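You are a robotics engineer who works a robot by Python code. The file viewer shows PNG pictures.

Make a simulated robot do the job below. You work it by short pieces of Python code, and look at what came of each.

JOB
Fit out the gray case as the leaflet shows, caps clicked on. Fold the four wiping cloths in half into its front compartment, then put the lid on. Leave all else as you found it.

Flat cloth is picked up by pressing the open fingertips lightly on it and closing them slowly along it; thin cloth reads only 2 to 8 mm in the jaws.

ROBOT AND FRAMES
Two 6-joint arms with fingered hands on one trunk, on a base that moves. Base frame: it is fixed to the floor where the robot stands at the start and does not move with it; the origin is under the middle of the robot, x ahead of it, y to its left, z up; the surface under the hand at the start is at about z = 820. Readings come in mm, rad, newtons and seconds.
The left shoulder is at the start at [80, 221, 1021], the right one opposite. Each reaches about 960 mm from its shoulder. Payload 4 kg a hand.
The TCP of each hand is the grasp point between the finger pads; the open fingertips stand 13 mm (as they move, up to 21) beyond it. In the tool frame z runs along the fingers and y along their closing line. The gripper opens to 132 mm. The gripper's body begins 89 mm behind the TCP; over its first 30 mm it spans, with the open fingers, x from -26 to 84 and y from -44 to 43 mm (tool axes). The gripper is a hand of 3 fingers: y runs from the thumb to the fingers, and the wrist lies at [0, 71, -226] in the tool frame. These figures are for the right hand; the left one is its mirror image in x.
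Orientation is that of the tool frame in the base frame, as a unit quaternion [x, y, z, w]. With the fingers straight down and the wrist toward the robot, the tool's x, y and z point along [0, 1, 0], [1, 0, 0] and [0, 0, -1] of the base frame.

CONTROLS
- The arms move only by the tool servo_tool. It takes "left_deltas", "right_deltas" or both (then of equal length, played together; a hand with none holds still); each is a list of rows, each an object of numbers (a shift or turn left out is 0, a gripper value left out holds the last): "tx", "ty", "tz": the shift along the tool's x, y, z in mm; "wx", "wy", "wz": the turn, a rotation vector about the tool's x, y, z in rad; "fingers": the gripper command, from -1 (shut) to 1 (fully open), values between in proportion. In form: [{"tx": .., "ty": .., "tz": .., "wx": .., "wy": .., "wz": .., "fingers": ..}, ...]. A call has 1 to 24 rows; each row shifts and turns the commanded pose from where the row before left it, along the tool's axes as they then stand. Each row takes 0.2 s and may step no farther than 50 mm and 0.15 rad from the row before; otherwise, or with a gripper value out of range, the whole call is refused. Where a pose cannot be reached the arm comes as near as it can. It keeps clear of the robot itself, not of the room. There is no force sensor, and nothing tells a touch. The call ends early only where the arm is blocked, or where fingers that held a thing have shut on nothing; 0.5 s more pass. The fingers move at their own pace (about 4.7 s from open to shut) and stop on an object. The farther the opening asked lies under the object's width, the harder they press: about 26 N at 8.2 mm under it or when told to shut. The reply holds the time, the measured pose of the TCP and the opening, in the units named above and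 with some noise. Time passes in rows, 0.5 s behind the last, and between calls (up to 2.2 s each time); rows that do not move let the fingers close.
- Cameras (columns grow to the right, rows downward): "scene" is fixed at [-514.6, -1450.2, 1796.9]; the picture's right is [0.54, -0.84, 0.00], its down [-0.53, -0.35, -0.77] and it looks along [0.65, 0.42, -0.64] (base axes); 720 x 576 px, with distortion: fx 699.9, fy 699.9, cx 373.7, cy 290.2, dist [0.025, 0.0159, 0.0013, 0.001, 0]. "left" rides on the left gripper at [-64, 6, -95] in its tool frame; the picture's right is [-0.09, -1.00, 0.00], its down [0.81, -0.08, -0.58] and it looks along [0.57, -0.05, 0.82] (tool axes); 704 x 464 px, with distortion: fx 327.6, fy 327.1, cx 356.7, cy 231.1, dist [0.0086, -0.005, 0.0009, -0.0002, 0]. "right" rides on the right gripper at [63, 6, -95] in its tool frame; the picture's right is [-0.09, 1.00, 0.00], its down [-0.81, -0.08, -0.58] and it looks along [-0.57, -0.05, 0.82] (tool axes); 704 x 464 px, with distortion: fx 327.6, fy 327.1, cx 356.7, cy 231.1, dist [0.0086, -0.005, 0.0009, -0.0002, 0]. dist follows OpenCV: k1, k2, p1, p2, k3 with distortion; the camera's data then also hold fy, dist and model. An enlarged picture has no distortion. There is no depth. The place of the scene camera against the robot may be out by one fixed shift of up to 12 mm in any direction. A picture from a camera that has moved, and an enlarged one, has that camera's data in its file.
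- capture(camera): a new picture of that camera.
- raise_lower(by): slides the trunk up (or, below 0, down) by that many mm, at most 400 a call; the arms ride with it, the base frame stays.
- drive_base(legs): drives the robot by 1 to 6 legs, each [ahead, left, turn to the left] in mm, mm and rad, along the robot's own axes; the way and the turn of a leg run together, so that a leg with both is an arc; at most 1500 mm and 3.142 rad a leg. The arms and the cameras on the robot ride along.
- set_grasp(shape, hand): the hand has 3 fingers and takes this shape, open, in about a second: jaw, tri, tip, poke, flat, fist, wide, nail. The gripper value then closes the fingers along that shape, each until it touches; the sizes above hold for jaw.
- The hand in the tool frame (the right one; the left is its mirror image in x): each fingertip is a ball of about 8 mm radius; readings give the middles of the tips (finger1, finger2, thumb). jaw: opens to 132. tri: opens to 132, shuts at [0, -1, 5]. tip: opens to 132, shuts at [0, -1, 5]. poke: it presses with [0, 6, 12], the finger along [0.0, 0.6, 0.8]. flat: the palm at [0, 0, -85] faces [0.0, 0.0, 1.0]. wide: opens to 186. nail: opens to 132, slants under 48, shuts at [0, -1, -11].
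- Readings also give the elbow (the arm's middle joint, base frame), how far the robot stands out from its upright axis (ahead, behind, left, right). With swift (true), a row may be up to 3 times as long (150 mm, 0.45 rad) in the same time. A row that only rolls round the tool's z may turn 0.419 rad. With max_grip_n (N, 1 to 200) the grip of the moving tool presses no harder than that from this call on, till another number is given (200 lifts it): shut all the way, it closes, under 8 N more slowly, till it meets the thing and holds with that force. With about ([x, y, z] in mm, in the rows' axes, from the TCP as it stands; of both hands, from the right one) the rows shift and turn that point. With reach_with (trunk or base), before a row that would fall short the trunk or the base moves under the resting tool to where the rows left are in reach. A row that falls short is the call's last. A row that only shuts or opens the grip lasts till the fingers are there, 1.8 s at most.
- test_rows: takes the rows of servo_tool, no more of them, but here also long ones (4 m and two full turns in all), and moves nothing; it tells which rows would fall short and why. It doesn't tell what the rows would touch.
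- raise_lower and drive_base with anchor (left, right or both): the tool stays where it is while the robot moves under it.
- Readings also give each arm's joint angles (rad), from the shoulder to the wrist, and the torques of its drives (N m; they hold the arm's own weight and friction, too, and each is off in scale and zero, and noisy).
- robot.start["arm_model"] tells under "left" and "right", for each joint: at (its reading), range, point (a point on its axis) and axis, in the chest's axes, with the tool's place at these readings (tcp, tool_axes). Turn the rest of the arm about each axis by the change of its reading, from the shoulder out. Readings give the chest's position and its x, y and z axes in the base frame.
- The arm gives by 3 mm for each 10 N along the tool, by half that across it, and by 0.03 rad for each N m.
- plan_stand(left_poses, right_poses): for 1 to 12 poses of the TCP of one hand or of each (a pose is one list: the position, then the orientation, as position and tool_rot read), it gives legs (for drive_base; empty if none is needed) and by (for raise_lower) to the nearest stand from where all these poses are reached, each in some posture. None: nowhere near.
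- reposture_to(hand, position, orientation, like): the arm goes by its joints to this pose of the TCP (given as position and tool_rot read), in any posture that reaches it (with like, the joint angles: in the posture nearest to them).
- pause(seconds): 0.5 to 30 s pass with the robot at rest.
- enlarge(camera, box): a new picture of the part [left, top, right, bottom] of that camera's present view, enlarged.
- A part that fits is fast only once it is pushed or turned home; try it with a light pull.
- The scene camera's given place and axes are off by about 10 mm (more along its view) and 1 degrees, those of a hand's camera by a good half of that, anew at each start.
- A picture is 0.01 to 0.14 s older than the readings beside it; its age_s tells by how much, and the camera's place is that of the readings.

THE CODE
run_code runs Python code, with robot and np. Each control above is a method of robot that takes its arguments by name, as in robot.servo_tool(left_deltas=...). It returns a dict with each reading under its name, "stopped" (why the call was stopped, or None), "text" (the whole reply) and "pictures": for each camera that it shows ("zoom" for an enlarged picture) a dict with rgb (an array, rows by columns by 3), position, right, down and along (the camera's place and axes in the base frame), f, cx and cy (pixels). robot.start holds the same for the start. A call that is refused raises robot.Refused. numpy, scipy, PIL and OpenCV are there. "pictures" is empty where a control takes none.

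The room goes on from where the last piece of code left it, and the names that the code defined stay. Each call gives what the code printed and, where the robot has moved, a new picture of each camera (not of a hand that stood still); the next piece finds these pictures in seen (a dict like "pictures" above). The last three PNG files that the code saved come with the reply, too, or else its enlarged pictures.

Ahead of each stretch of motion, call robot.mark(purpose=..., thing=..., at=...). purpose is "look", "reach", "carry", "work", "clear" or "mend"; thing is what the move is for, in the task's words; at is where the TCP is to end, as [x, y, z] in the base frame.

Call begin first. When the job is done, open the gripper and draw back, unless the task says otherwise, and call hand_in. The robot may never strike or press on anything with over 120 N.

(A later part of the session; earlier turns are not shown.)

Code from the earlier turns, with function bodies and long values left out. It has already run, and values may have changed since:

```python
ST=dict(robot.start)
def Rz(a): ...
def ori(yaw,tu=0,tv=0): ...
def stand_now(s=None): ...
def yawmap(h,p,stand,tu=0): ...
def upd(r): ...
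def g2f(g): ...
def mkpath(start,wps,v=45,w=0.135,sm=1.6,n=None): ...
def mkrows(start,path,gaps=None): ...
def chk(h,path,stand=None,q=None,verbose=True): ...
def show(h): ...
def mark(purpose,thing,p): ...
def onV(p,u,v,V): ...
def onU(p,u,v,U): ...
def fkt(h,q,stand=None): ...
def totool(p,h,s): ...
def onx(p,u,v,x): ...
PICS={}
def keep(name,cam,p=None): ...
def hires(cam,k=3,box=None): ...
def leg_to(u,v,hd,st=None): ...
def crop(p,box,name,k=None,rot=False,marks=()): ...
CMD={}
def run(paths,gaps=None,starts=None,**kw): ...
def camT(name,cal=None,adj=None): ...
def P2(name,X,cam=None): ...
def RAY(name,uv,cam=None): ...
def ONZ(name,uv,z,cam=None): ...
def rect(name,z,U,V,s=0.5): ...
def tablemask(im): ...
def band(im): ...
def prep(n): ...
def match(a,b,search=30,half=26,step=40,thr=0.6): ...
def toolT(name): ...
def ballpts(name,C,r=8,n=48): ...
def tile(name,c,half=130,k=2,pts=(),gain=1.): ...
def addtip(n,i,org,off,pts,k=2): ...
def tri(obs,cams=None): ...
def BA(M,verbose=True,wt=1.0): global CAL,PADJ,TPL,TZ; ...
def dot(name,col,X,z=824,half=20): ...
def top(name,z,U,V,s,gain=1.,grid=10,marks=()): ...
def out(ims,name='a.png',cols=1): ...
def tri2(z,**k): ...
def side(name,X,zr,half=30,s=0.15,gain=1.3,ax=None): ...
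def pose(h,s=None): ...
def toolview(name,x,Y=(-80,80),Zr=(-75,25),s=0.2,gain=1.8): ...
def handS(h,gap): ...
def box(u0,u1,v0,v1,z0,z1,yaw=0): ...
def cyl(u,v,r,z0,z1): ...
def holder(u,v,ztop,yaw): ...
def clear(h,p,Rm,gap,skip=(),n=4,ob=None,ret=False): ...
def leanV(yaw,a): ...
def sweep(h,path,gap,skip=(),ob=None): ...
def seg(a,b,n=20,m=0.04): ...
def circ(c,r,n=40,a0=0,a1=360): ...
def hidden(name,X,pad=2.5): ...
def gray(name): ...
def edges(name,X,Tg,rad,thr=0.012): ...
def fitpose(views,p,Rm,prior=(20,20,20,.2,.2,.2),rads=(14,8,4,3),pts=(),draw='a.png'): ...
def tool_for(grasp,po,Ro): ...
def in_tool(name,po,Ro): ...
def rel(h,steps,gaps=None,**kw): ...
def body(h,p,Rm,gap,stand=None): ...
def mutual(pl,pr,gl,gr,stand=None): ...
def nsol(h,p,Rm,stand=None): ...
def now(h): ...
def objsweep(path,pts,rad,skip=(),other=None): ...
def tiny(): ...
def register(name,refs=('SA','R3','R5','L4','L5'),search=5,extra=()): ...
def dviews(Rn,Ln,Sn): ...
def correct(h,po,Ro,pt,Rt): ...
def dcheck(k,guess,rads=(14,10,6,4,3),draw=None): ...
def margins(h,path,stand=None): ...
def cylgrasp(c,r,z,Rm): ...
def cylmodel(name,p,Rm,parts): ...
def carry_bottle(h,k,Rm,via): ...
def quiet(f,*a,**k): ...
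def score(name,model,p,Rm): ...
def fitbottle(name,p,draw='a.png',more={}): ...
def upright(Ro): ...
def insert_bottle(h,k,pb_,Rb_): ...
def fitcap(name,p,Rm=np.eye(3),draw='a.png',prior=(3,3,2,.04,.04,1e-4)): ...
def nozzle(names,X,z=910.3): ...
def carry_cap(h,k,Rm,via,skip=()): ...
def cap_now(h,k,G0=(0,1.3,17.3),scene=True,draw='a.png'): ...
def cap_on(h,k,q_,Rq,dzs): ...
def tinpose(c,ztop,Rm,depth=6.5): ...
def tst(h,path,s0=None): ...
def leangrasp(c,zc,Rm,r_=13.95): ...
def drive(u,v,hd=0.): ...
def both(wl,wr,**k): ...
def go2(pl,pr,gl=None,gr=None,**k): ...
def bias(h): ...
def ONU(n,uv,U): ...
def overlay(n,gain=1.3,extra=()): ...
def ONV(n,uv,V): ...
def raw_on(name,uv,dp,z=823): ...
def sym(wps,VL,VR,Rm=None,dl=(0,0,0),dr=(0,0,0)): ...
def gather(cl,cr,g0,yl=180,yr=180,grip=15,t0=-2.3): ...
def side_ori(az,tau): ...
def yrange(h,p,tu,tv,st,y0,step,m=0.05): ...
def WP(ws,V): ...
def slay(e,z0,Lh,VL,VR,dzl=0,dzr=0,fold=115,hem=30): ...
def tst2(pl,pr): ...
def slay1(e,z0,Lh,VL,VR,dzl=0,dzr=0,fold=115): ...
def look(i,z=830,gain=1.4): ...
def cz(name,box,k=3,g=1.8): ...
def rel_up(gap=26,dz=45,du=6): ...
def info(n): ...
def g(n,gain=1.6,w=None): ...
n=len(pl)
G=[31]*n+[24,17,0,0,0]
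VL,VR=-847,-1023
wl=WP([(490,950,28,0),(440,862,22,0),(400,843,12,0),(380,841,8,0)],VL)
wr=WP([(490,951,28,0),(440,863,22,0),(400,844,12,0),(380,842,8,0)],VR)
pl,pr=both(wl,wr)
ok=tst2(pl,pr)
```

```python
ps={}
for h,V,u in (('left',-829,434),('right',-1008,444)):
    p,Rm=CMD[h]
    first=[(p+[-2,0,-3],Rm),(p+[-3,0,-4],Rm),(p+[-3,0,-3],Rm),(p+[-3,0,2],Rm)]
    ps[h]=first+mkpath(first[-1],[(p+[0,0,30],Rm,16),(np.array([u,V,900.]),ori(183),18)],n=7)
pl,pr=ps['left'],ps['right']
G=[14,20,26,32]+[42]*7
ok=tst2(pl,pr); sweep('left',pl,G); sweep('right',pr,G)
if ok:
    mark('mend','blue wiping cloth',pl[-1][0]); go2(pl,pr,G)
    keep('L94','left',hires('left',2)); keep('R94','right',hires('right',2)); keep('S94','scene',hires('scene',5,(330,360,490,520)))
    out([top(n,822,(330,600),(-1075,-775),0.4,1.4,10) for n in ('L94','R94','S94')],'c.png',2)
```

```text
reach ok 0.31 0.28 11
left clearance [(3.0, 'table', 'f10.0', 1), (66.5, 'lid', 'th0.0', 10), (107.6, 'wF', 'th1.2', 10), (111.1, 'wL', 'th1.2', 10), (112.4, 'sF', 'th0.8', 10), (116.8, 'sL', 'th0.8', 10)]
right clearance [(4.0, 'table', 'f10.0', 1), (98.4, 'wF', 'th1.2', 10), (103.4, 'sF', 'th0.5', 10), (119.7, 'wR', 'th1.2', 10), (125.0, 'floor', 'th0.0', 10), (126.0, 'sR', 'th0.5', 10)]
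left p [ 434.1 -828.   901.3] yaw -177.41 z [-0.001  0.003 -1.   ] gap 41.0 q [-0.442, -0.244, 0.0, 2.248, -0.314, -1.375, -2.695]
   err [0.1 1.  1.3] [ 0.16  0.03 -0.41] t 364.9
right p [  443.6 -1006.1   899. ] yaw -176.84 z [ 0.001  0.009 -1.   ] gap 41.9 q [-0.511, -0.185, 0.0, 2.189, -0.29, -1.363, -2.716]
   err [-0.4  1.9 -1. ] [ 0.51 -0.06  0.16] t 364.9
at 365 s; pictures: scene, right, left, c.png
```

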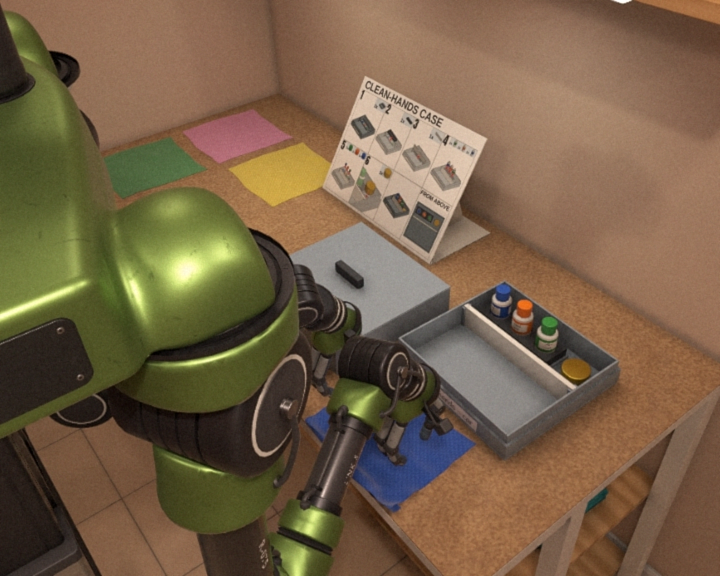

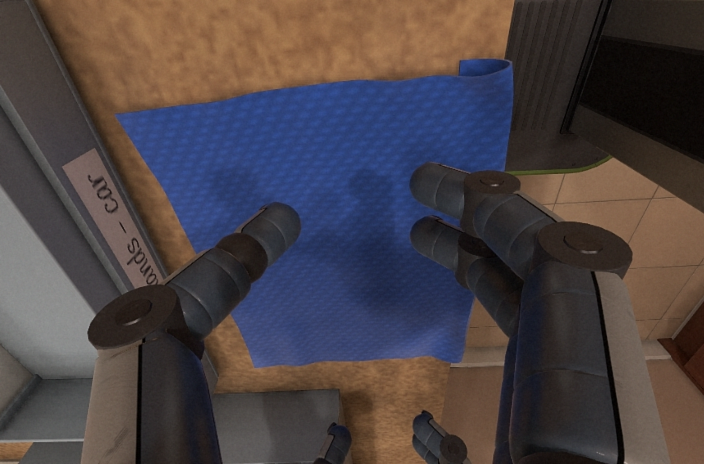

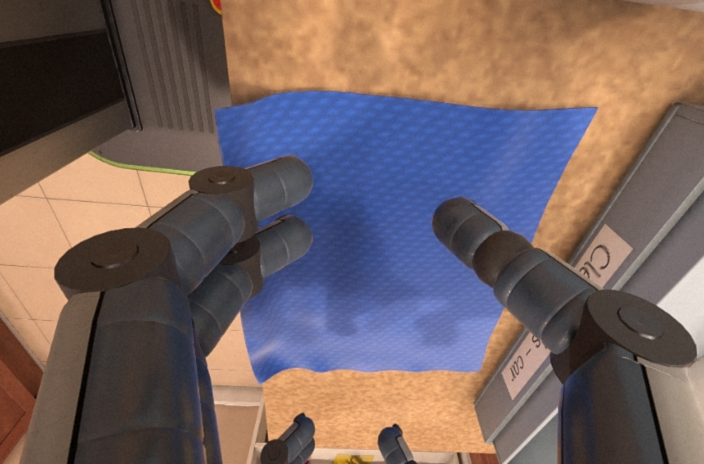

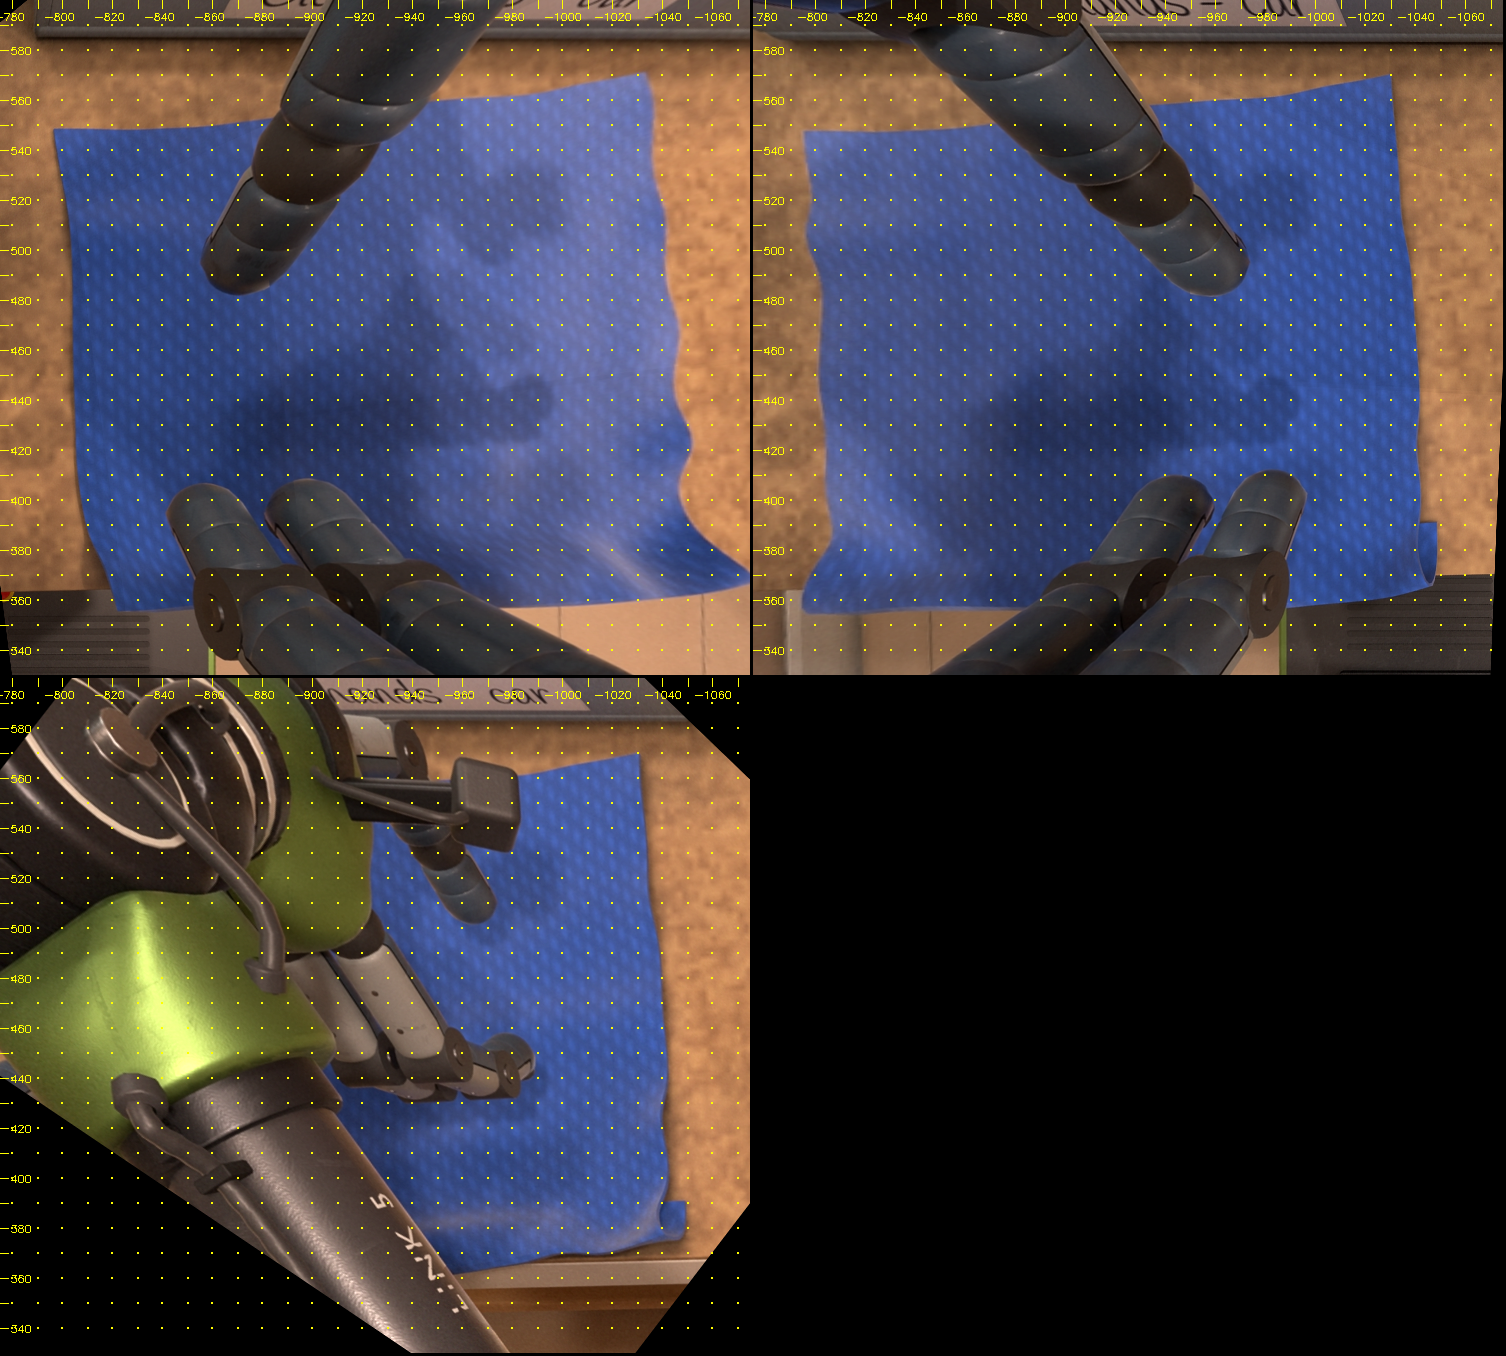

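```python
def gather_path(h,u,v,yaw,surf,dz=0.,pre=()):
    tl={'left':-1.0,'right':-0.45}[h]; z=surf+{'left':8.7,'right':11.0}[h]+dz
    Rm=Rz(np.radians(yaw-180))@ori(180,tl); p=np.array([u,v,z])
    return list(pre)+[(p+[0,0,22],Rm,22)],[(p+[0,0,d],Rm) for d in (14,8,3.5,0,0,0,0,0,0,0,0,0)]
GG=[42,42,42,42,38.5,38.5,35,35,31.5,31.5,28,24.5]
def gather(L,Rr,surf=821.2,preL=(),preR=(),thing='blue wiping cloth',purpose='reach',dry=False):
    wl,tl=gather_path('left',*L,surf,pre=preL); wr,tr=gather_path('right',*Rr,surf,pre=preR)
    pl,pr=both(wl,wr,sm=1.0); n=len(pl); pl=pl+tl; pr=pr+tr; G=[42]*n+GG
    ok=tst2(pl,pr); sweep('left',pl,G); sweep('right',pr,G)
    if ok and not dry:
        mark(purpose,thing,pl[-1][0]); go2(pl,pr,G,max_grip_n=20)
    return ok
if gather((428,-832,183),(445.8,-1012,186),purpose='mend'):
    keep('L95','left',hires('left',2)); keep('R95','right',hires('right',2)); keep('S95','scene',hires('scene',5,(330,360,490,520)))
    out([top(n,822,(330,600),(-1075,-775),0.4,1.4,10) for n in ('L95','R95','S95')],'c.png',2)
    out([g('L95',1.4),g('R95',1.4)],'b.png',1)
```

```text
reach ok 0.33 0.25 16
left clearance [(-4.6, 'table', 'th0.0', 7), (46.4, 'lid', 'cam', 7), (92.2, 'sF', 'th2.0', 7), (95.1, 'wF', 'th2.0', 6), (98.1, 'sL', 'th2.0', 7), (99.6, 'wL', 'th2.0', 6)]
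right clearance [(-2.0, 'table', 'th0.0', 7), (76.0, 'sF', 'th2.0', 7), (78.0, 'wF', 'th2.0', 6), (94.5, 'floor', 'th1.5', 7), (102.4, 'wR', 'th2.0', 6), (103.5, 'sR', 'th2.0', 7)]
left p [ 427.7 -830.2  833.8] yaw -177.41 z [-0.015  0.003 -1.   ] gap 22.0 q [-0.452, -0.29, 0.0, 2.084, -0.333, -1.194, -2.618]
   err [-0.3  1.8  3.9] [ 0.21 -0.14 -0.41] t 370.7
right p [  444.3 -1009.8   833.8] yaw -173.81 z [-0.006  0.006 -1.   ] gap 20.5 q [-0.485, -0.225, 0.0, 2.03, -0.255, -1.157, -2.737]
   err [-1.5  2.2  1.6] [ 0.39 -0.12  0.19] t 370.7
at 371 s; pictures: scene, right, left, c.png, b.png
```

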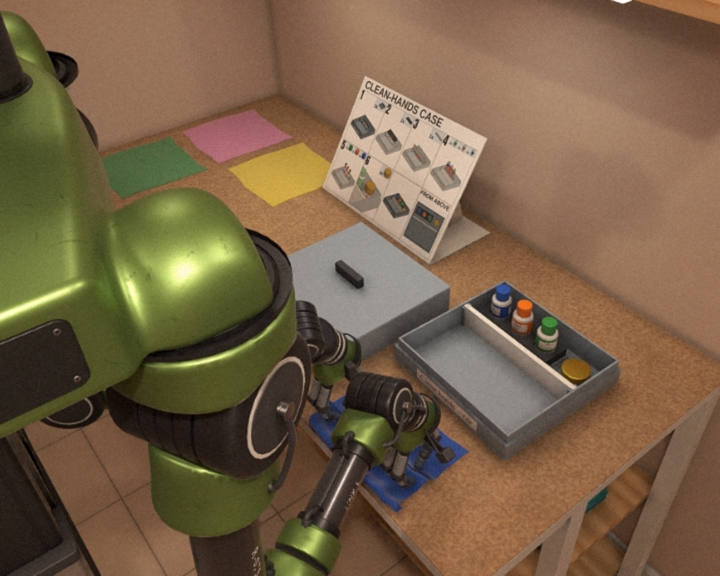

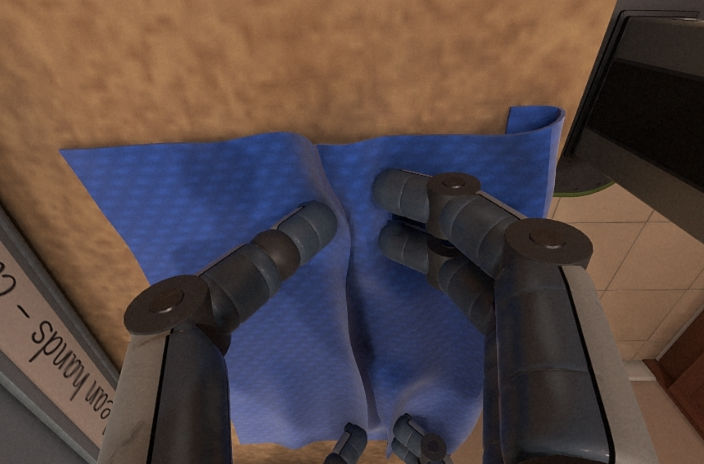

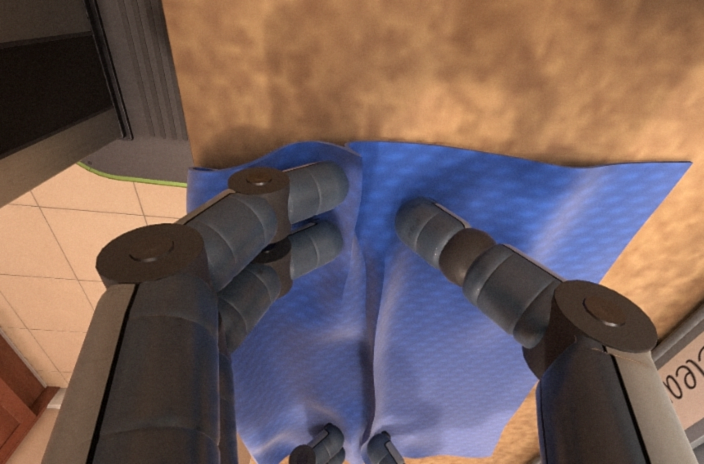

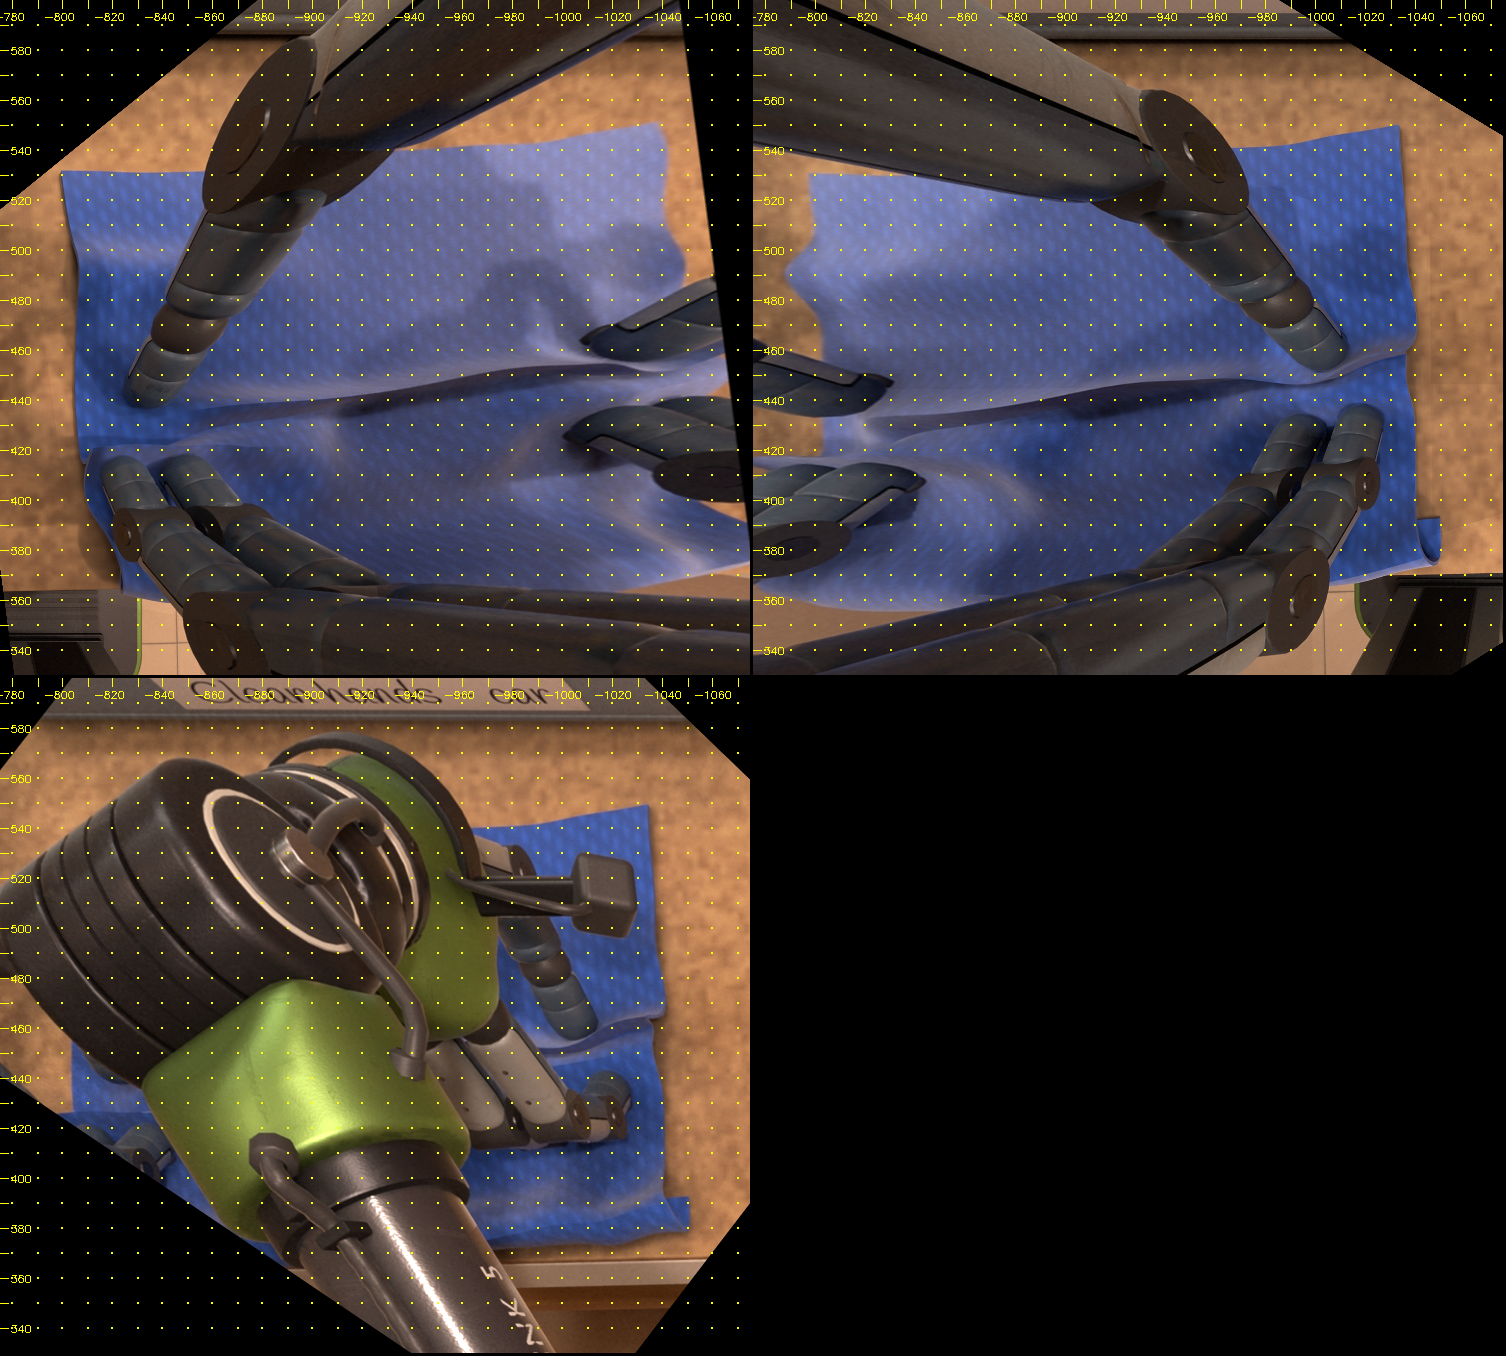

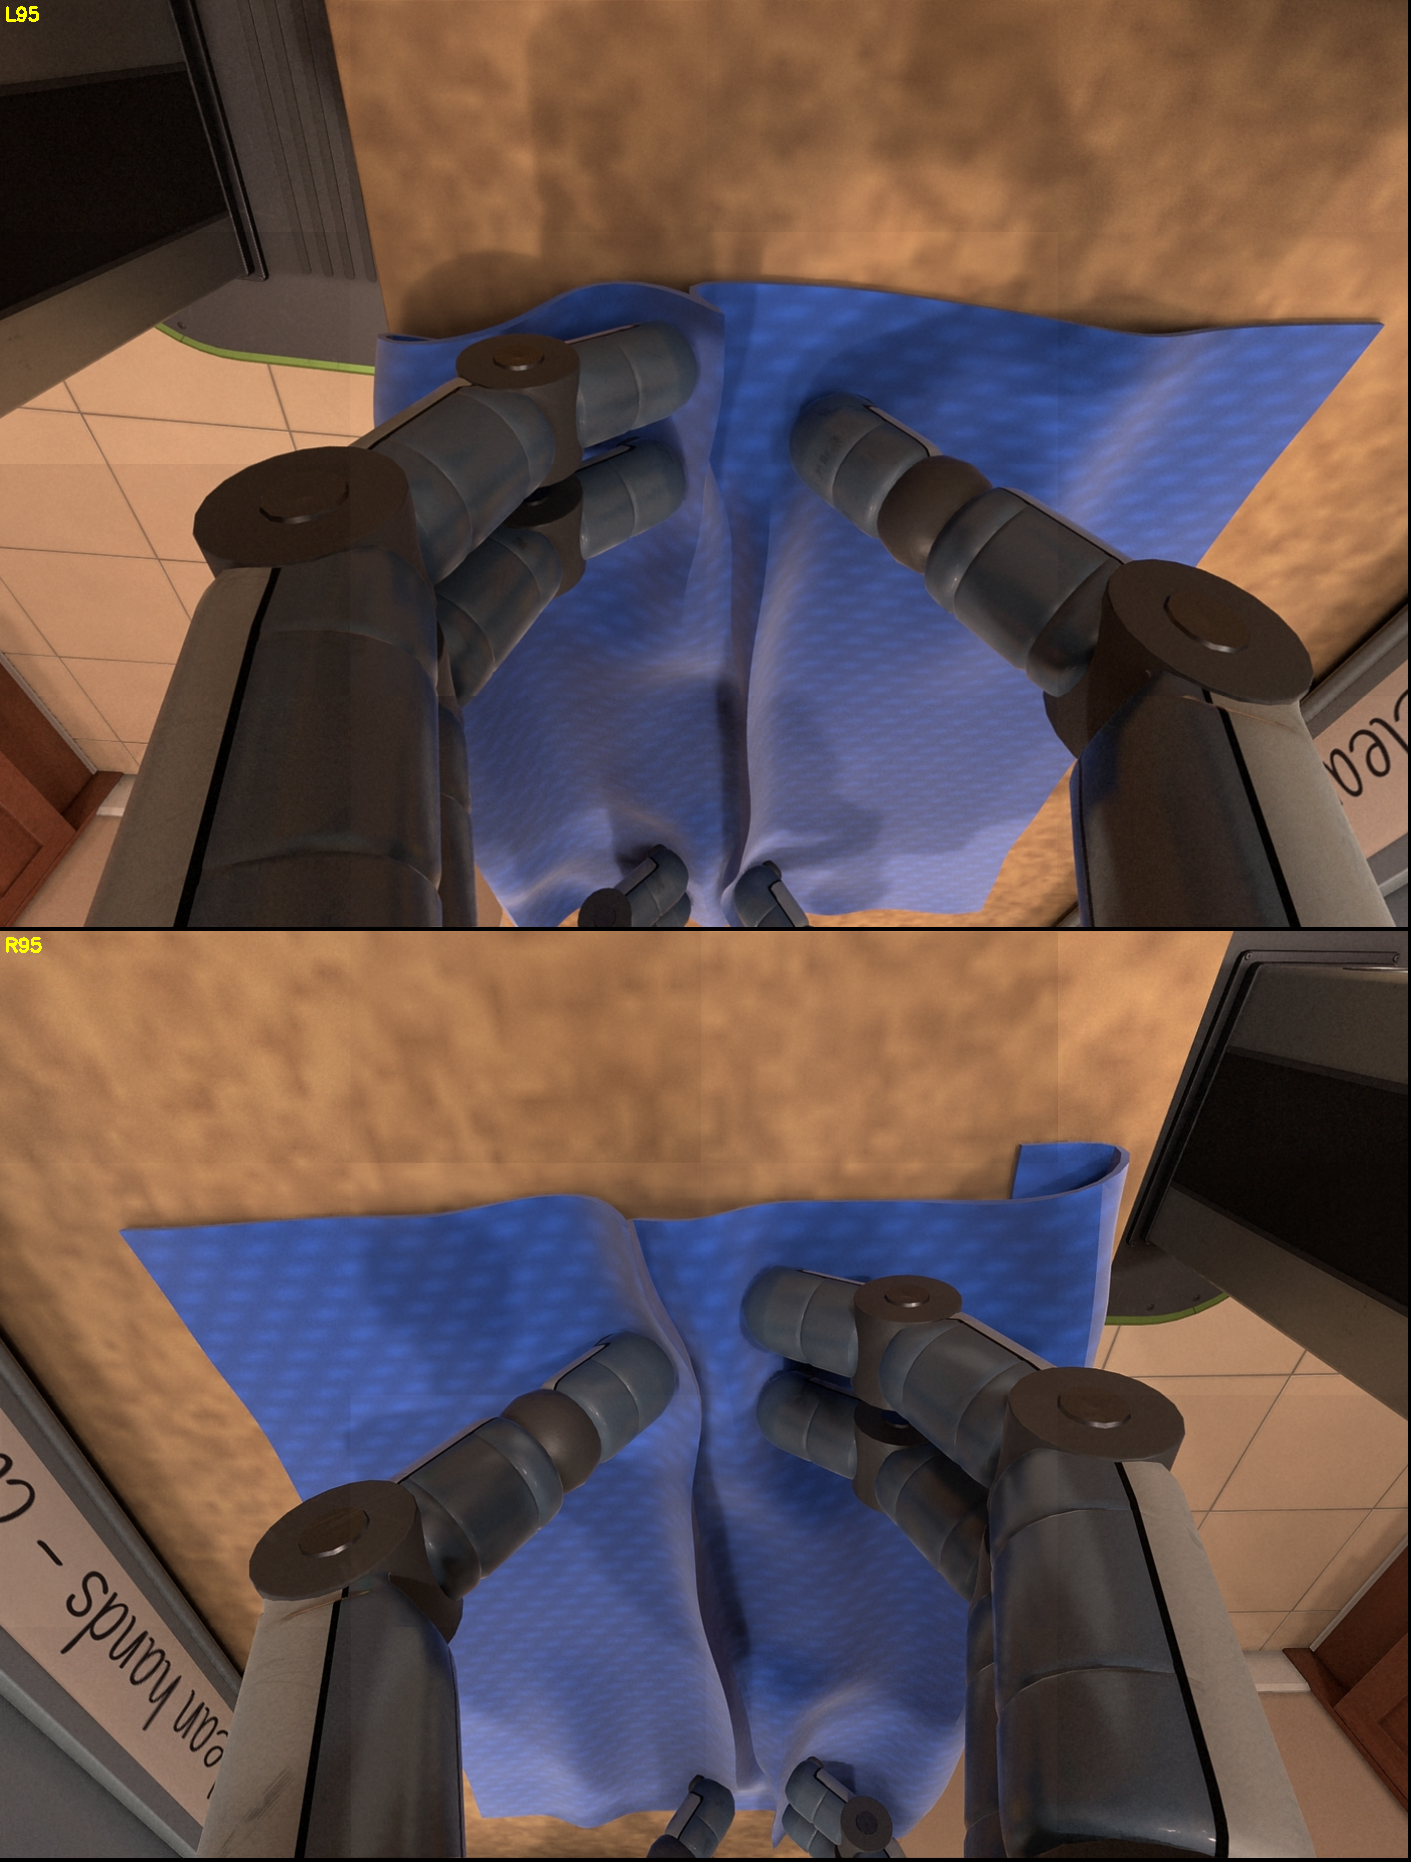

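```python
print(ST['left_fingertips'],ST['right_fingertips'])
pl=[CMD['left']]*4; pr=[CMD['right']]*4
go2(pl,pr,[19,19,15.5,15.5],max_grip_n=20)
keep('L96','left',hires('left',3,(240,90,480,330))); keep('R96','right',hires('right',3,(240,90,480,330))); keep('S96','scene',hires('scene',6,(370,420,490,516)))
out([g('L96',1.7),g('R96',1.7)],'b.png',2); out([g('S96',1.8)],'a.png')
```

```text
[[-12.1, 17.0, 3.6], [11.6, 16.7, 3.6], [0.3, -16.1, 3.2]] [[12.6, 15.0, 4.6], [-11.5, 16.1, 3.0], [0.3, -14.7, 3.2]]
left p [ 427.5 -830.1  833.9] yaw -177.41 z [-0.014  0.005 -1.   ] gap 13.7 q [-0.452, -0.29, 0.0, 2.086, -0.335, -1.196, -2.618]
   err [-0.5  1.9  4. ] [ 0.3  -0.2  -0.41] t 372.4
right p [  444.7 -1009.7   833.5] yaw -173.81 z [-0.005  0.008 -1.   ] gap 13.0 q [-0.485, -0.227, 0.0, 2.03, -0.255, -1.154, -2.737]
   err [-1.1  2.3  1.3] [ 0.49 -0.18  0.19] t 372.4
at 373 s; pictures: scene, right, left, b.png, a.png
```

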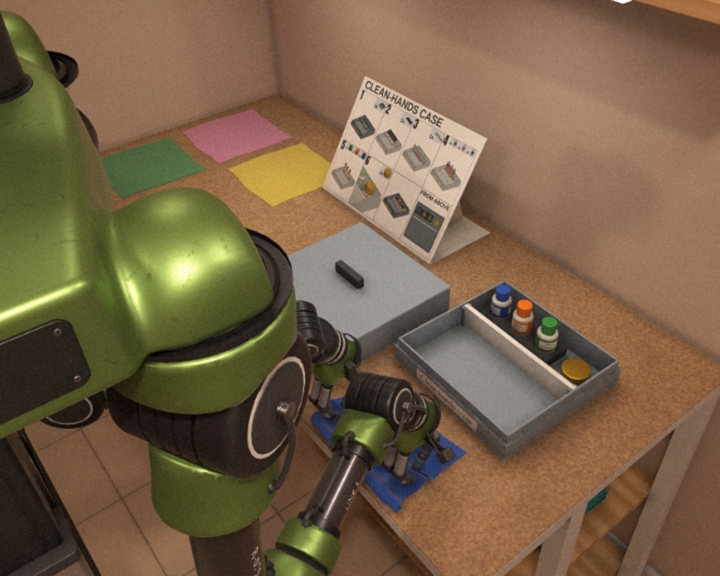

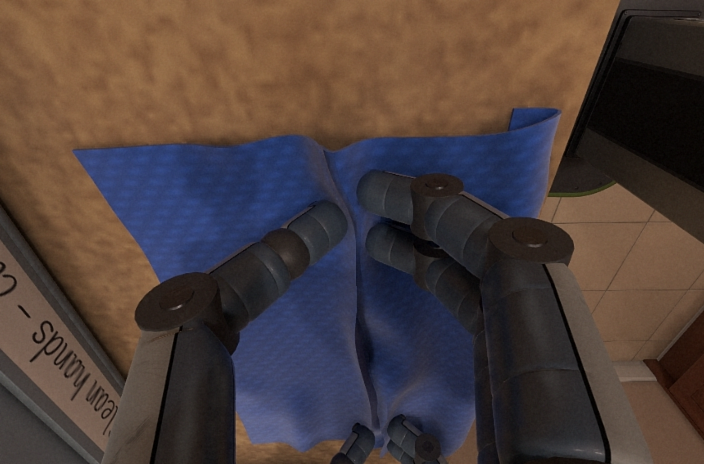

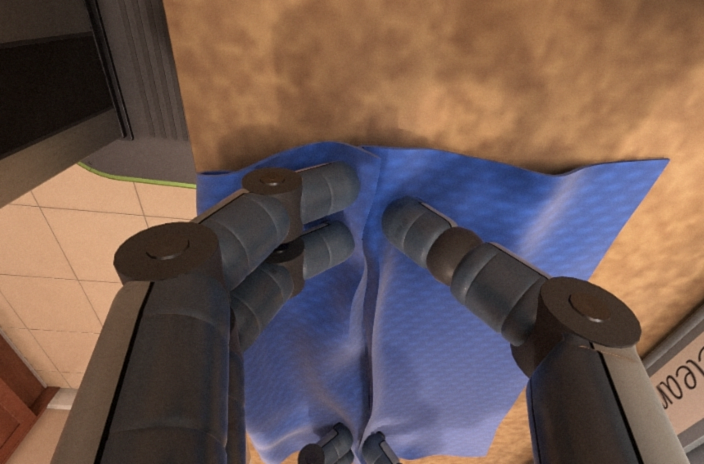

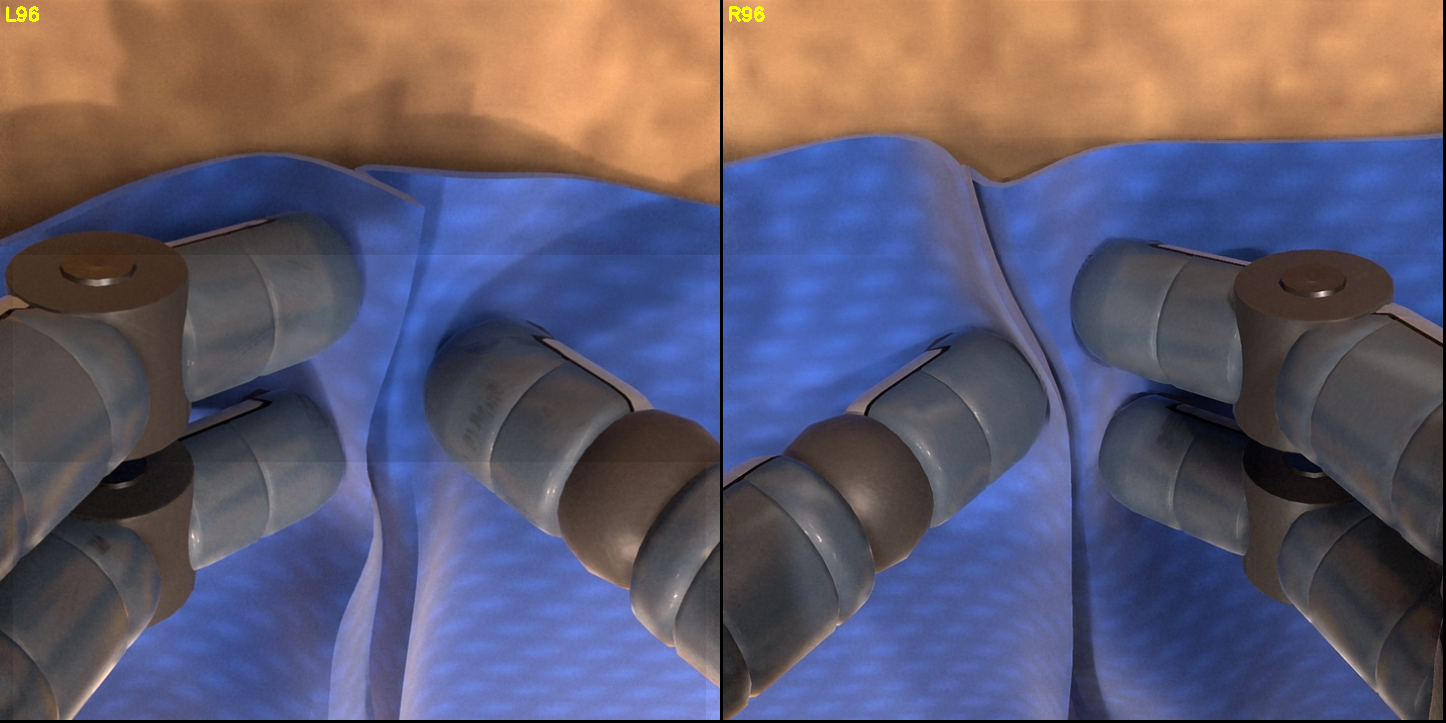

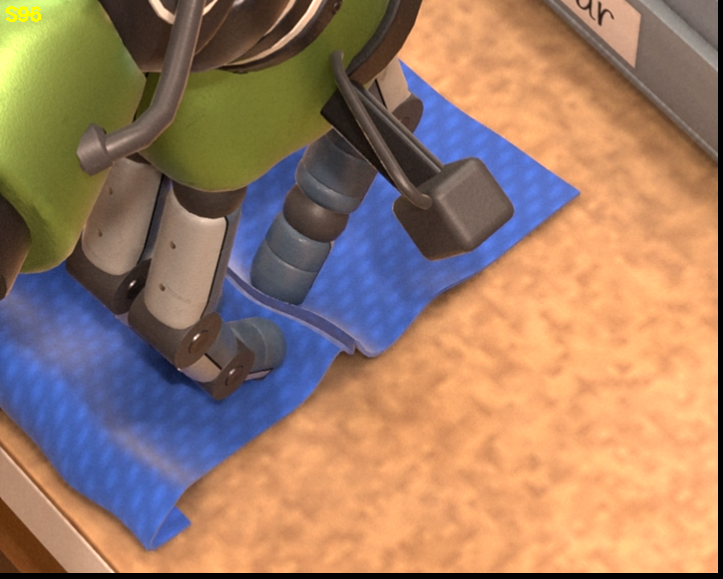

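```python
def shut_lift(dz=(0,0.5,1,1),lift=()):
    ps=[[(CMD[h][0]+[0,0,d],CMD[h][1]) for d in tuple(dz)+tuple(lift)] for h in ('left','right')]
    return go2(ps[0],ps[1],[0]*len(ps[0]),max_grip_n=15)
shut_lift()
keep('L97','left',hires('left',3,(240,90,480,330))); keep('R97','right',hires('right',3,(240,90,480,330))); keep('S97','scene',hires('scene',6,(370,420,490,516)))
out([g('L97',1.7),g('R97',1.7)],'b.png',2); out([g('S97',1.8)],'a.png')
```

```text
left p [ 428.  -830.1  833.3] yaw -177.41 z [-0.012  0.003 -1.   ] gap 11.8 q [-0.452, -0.29, 0.0, 2.084, -0.335, -1.192, -2.618]
   err [-0.   1.9  2.4] [ 0.24 -0.3  -0.41] t 373.8
right p [  444.8 -1009.5   833.1] yaw -173.81 z [-0.005  0.008 -1.   ] gap 9.2 q [-0.485, -0.227, 0.0, 2.028, -0.255, -1.154, -2.737]
   err [-1.   2.5 -0.1] [ 0.49 -0.18  0.19] t 373.8
at 374 s; pictures: scene, right, b.png, a.png
```

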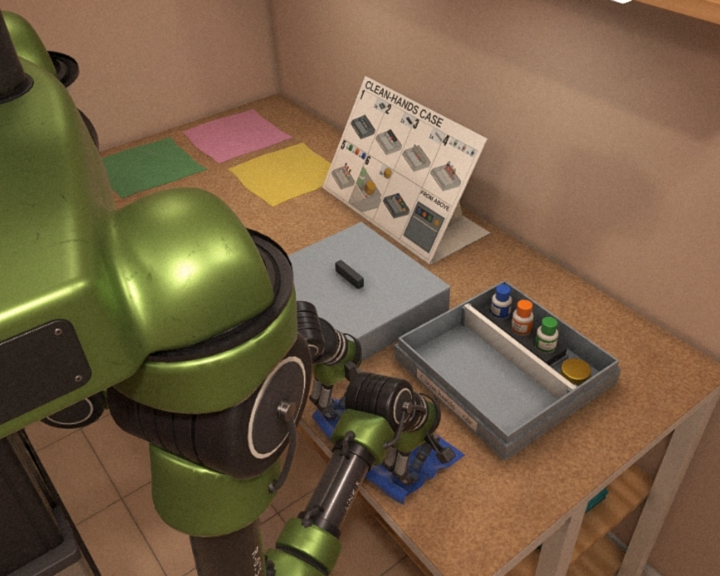

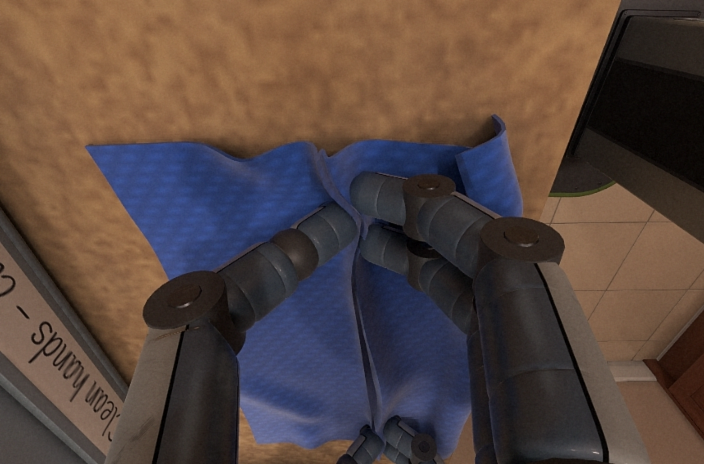

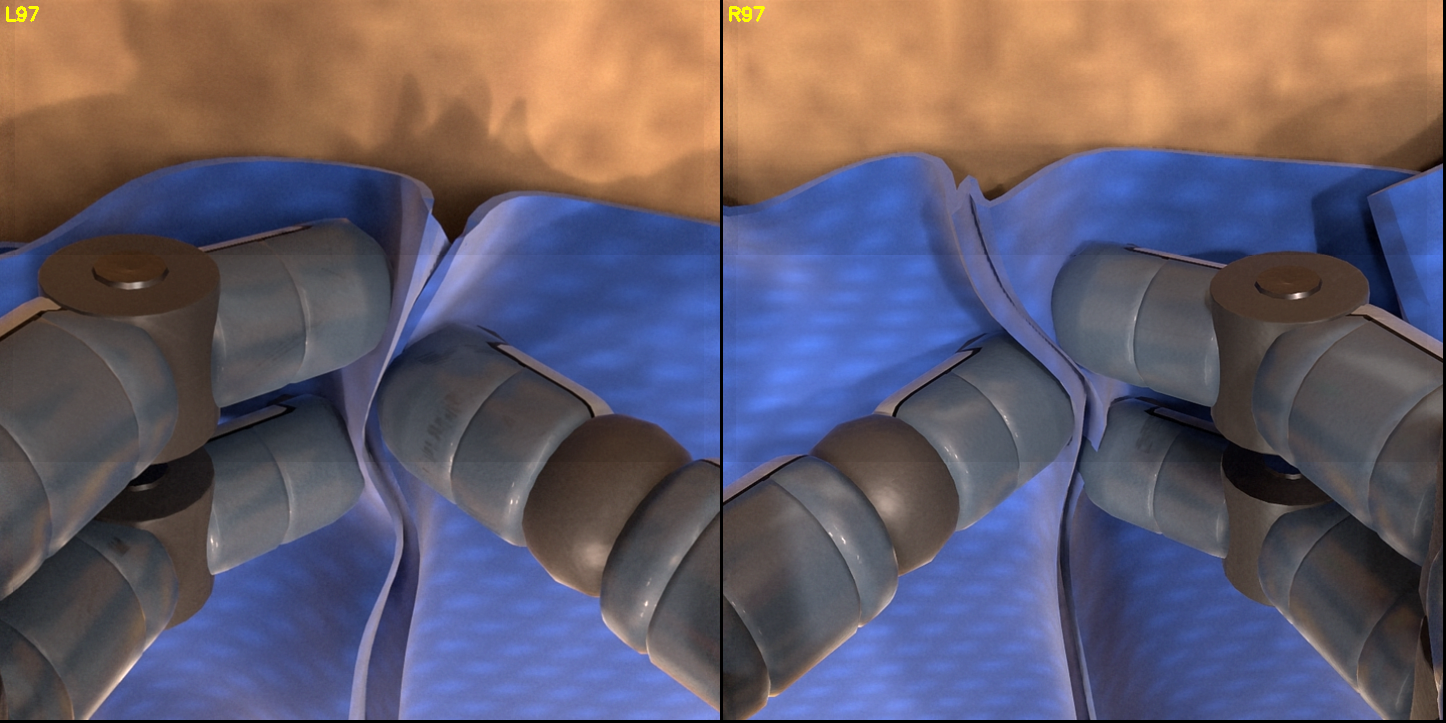

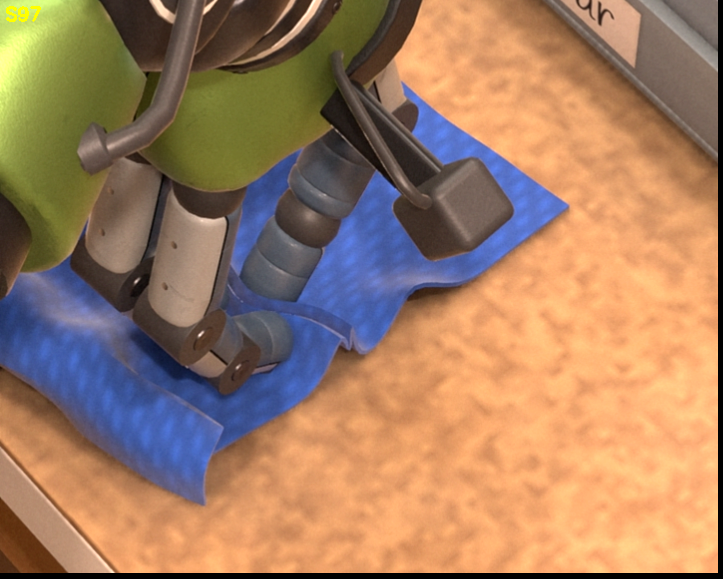

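```python
VL,VR=-838,-1018.5
wl=[(CMD['left'][0]+[0,0,15],CMD['left'][1],6),(np.array([440,-834,900.]),ori(181),18),(np.array([470,VL,1010.]),ori(180),22)]
wr=[(CMD['right'][0]+[0,0,15],CMD['right'][1],6),(np.array([452,-1014.5,902.]),ori(183),18),(np.array([470,VR,1012.]),ori(180),22)]
pl,pr=both(wl,wr)
ok=tst2(pl,pr)
if ok:
    mark('carry','blue wiping cloth',pl[-1][0]); go2(pl,pr,None,max_grip_n=15)
    keep('L98','left',hires('left',2)); keep('R98','right',hires('right',2)); keep('S98','scene',hires('scene',4,(300,330,470,500)))
    out([g('L98',1.5),g('R98',1.5)],'b.png',1); out([g('S98',1.8)],'a.png')
```

```text
reach ok 0.14 0.17 13
left p [ 469.8 -837.4 1011.8] yaw 179.63 z [-0.     0.003 -1.   ] gap 11.3 q [-0.41, 0.012, 0.0, 2.367, -0.262, -1.716, -2.868]
   err [-0.2  0.6  1.8] [ 0.16  0.03 -0.37] t 377.1
right p [  469.  -1017.3  1011. ] yaw -179.54 z [ 0.002  0.003 -1.   ] gap 9.0 q [-0.456, 0.028, 0.0, 2.346, -0.284, -1.717, -2.829]
   err [-1.   1.2 -1. ] [ 0.19 -0.13  0.46] t 377.1
at 378 s; pictures: scene, right, left, b.png, a.png
```

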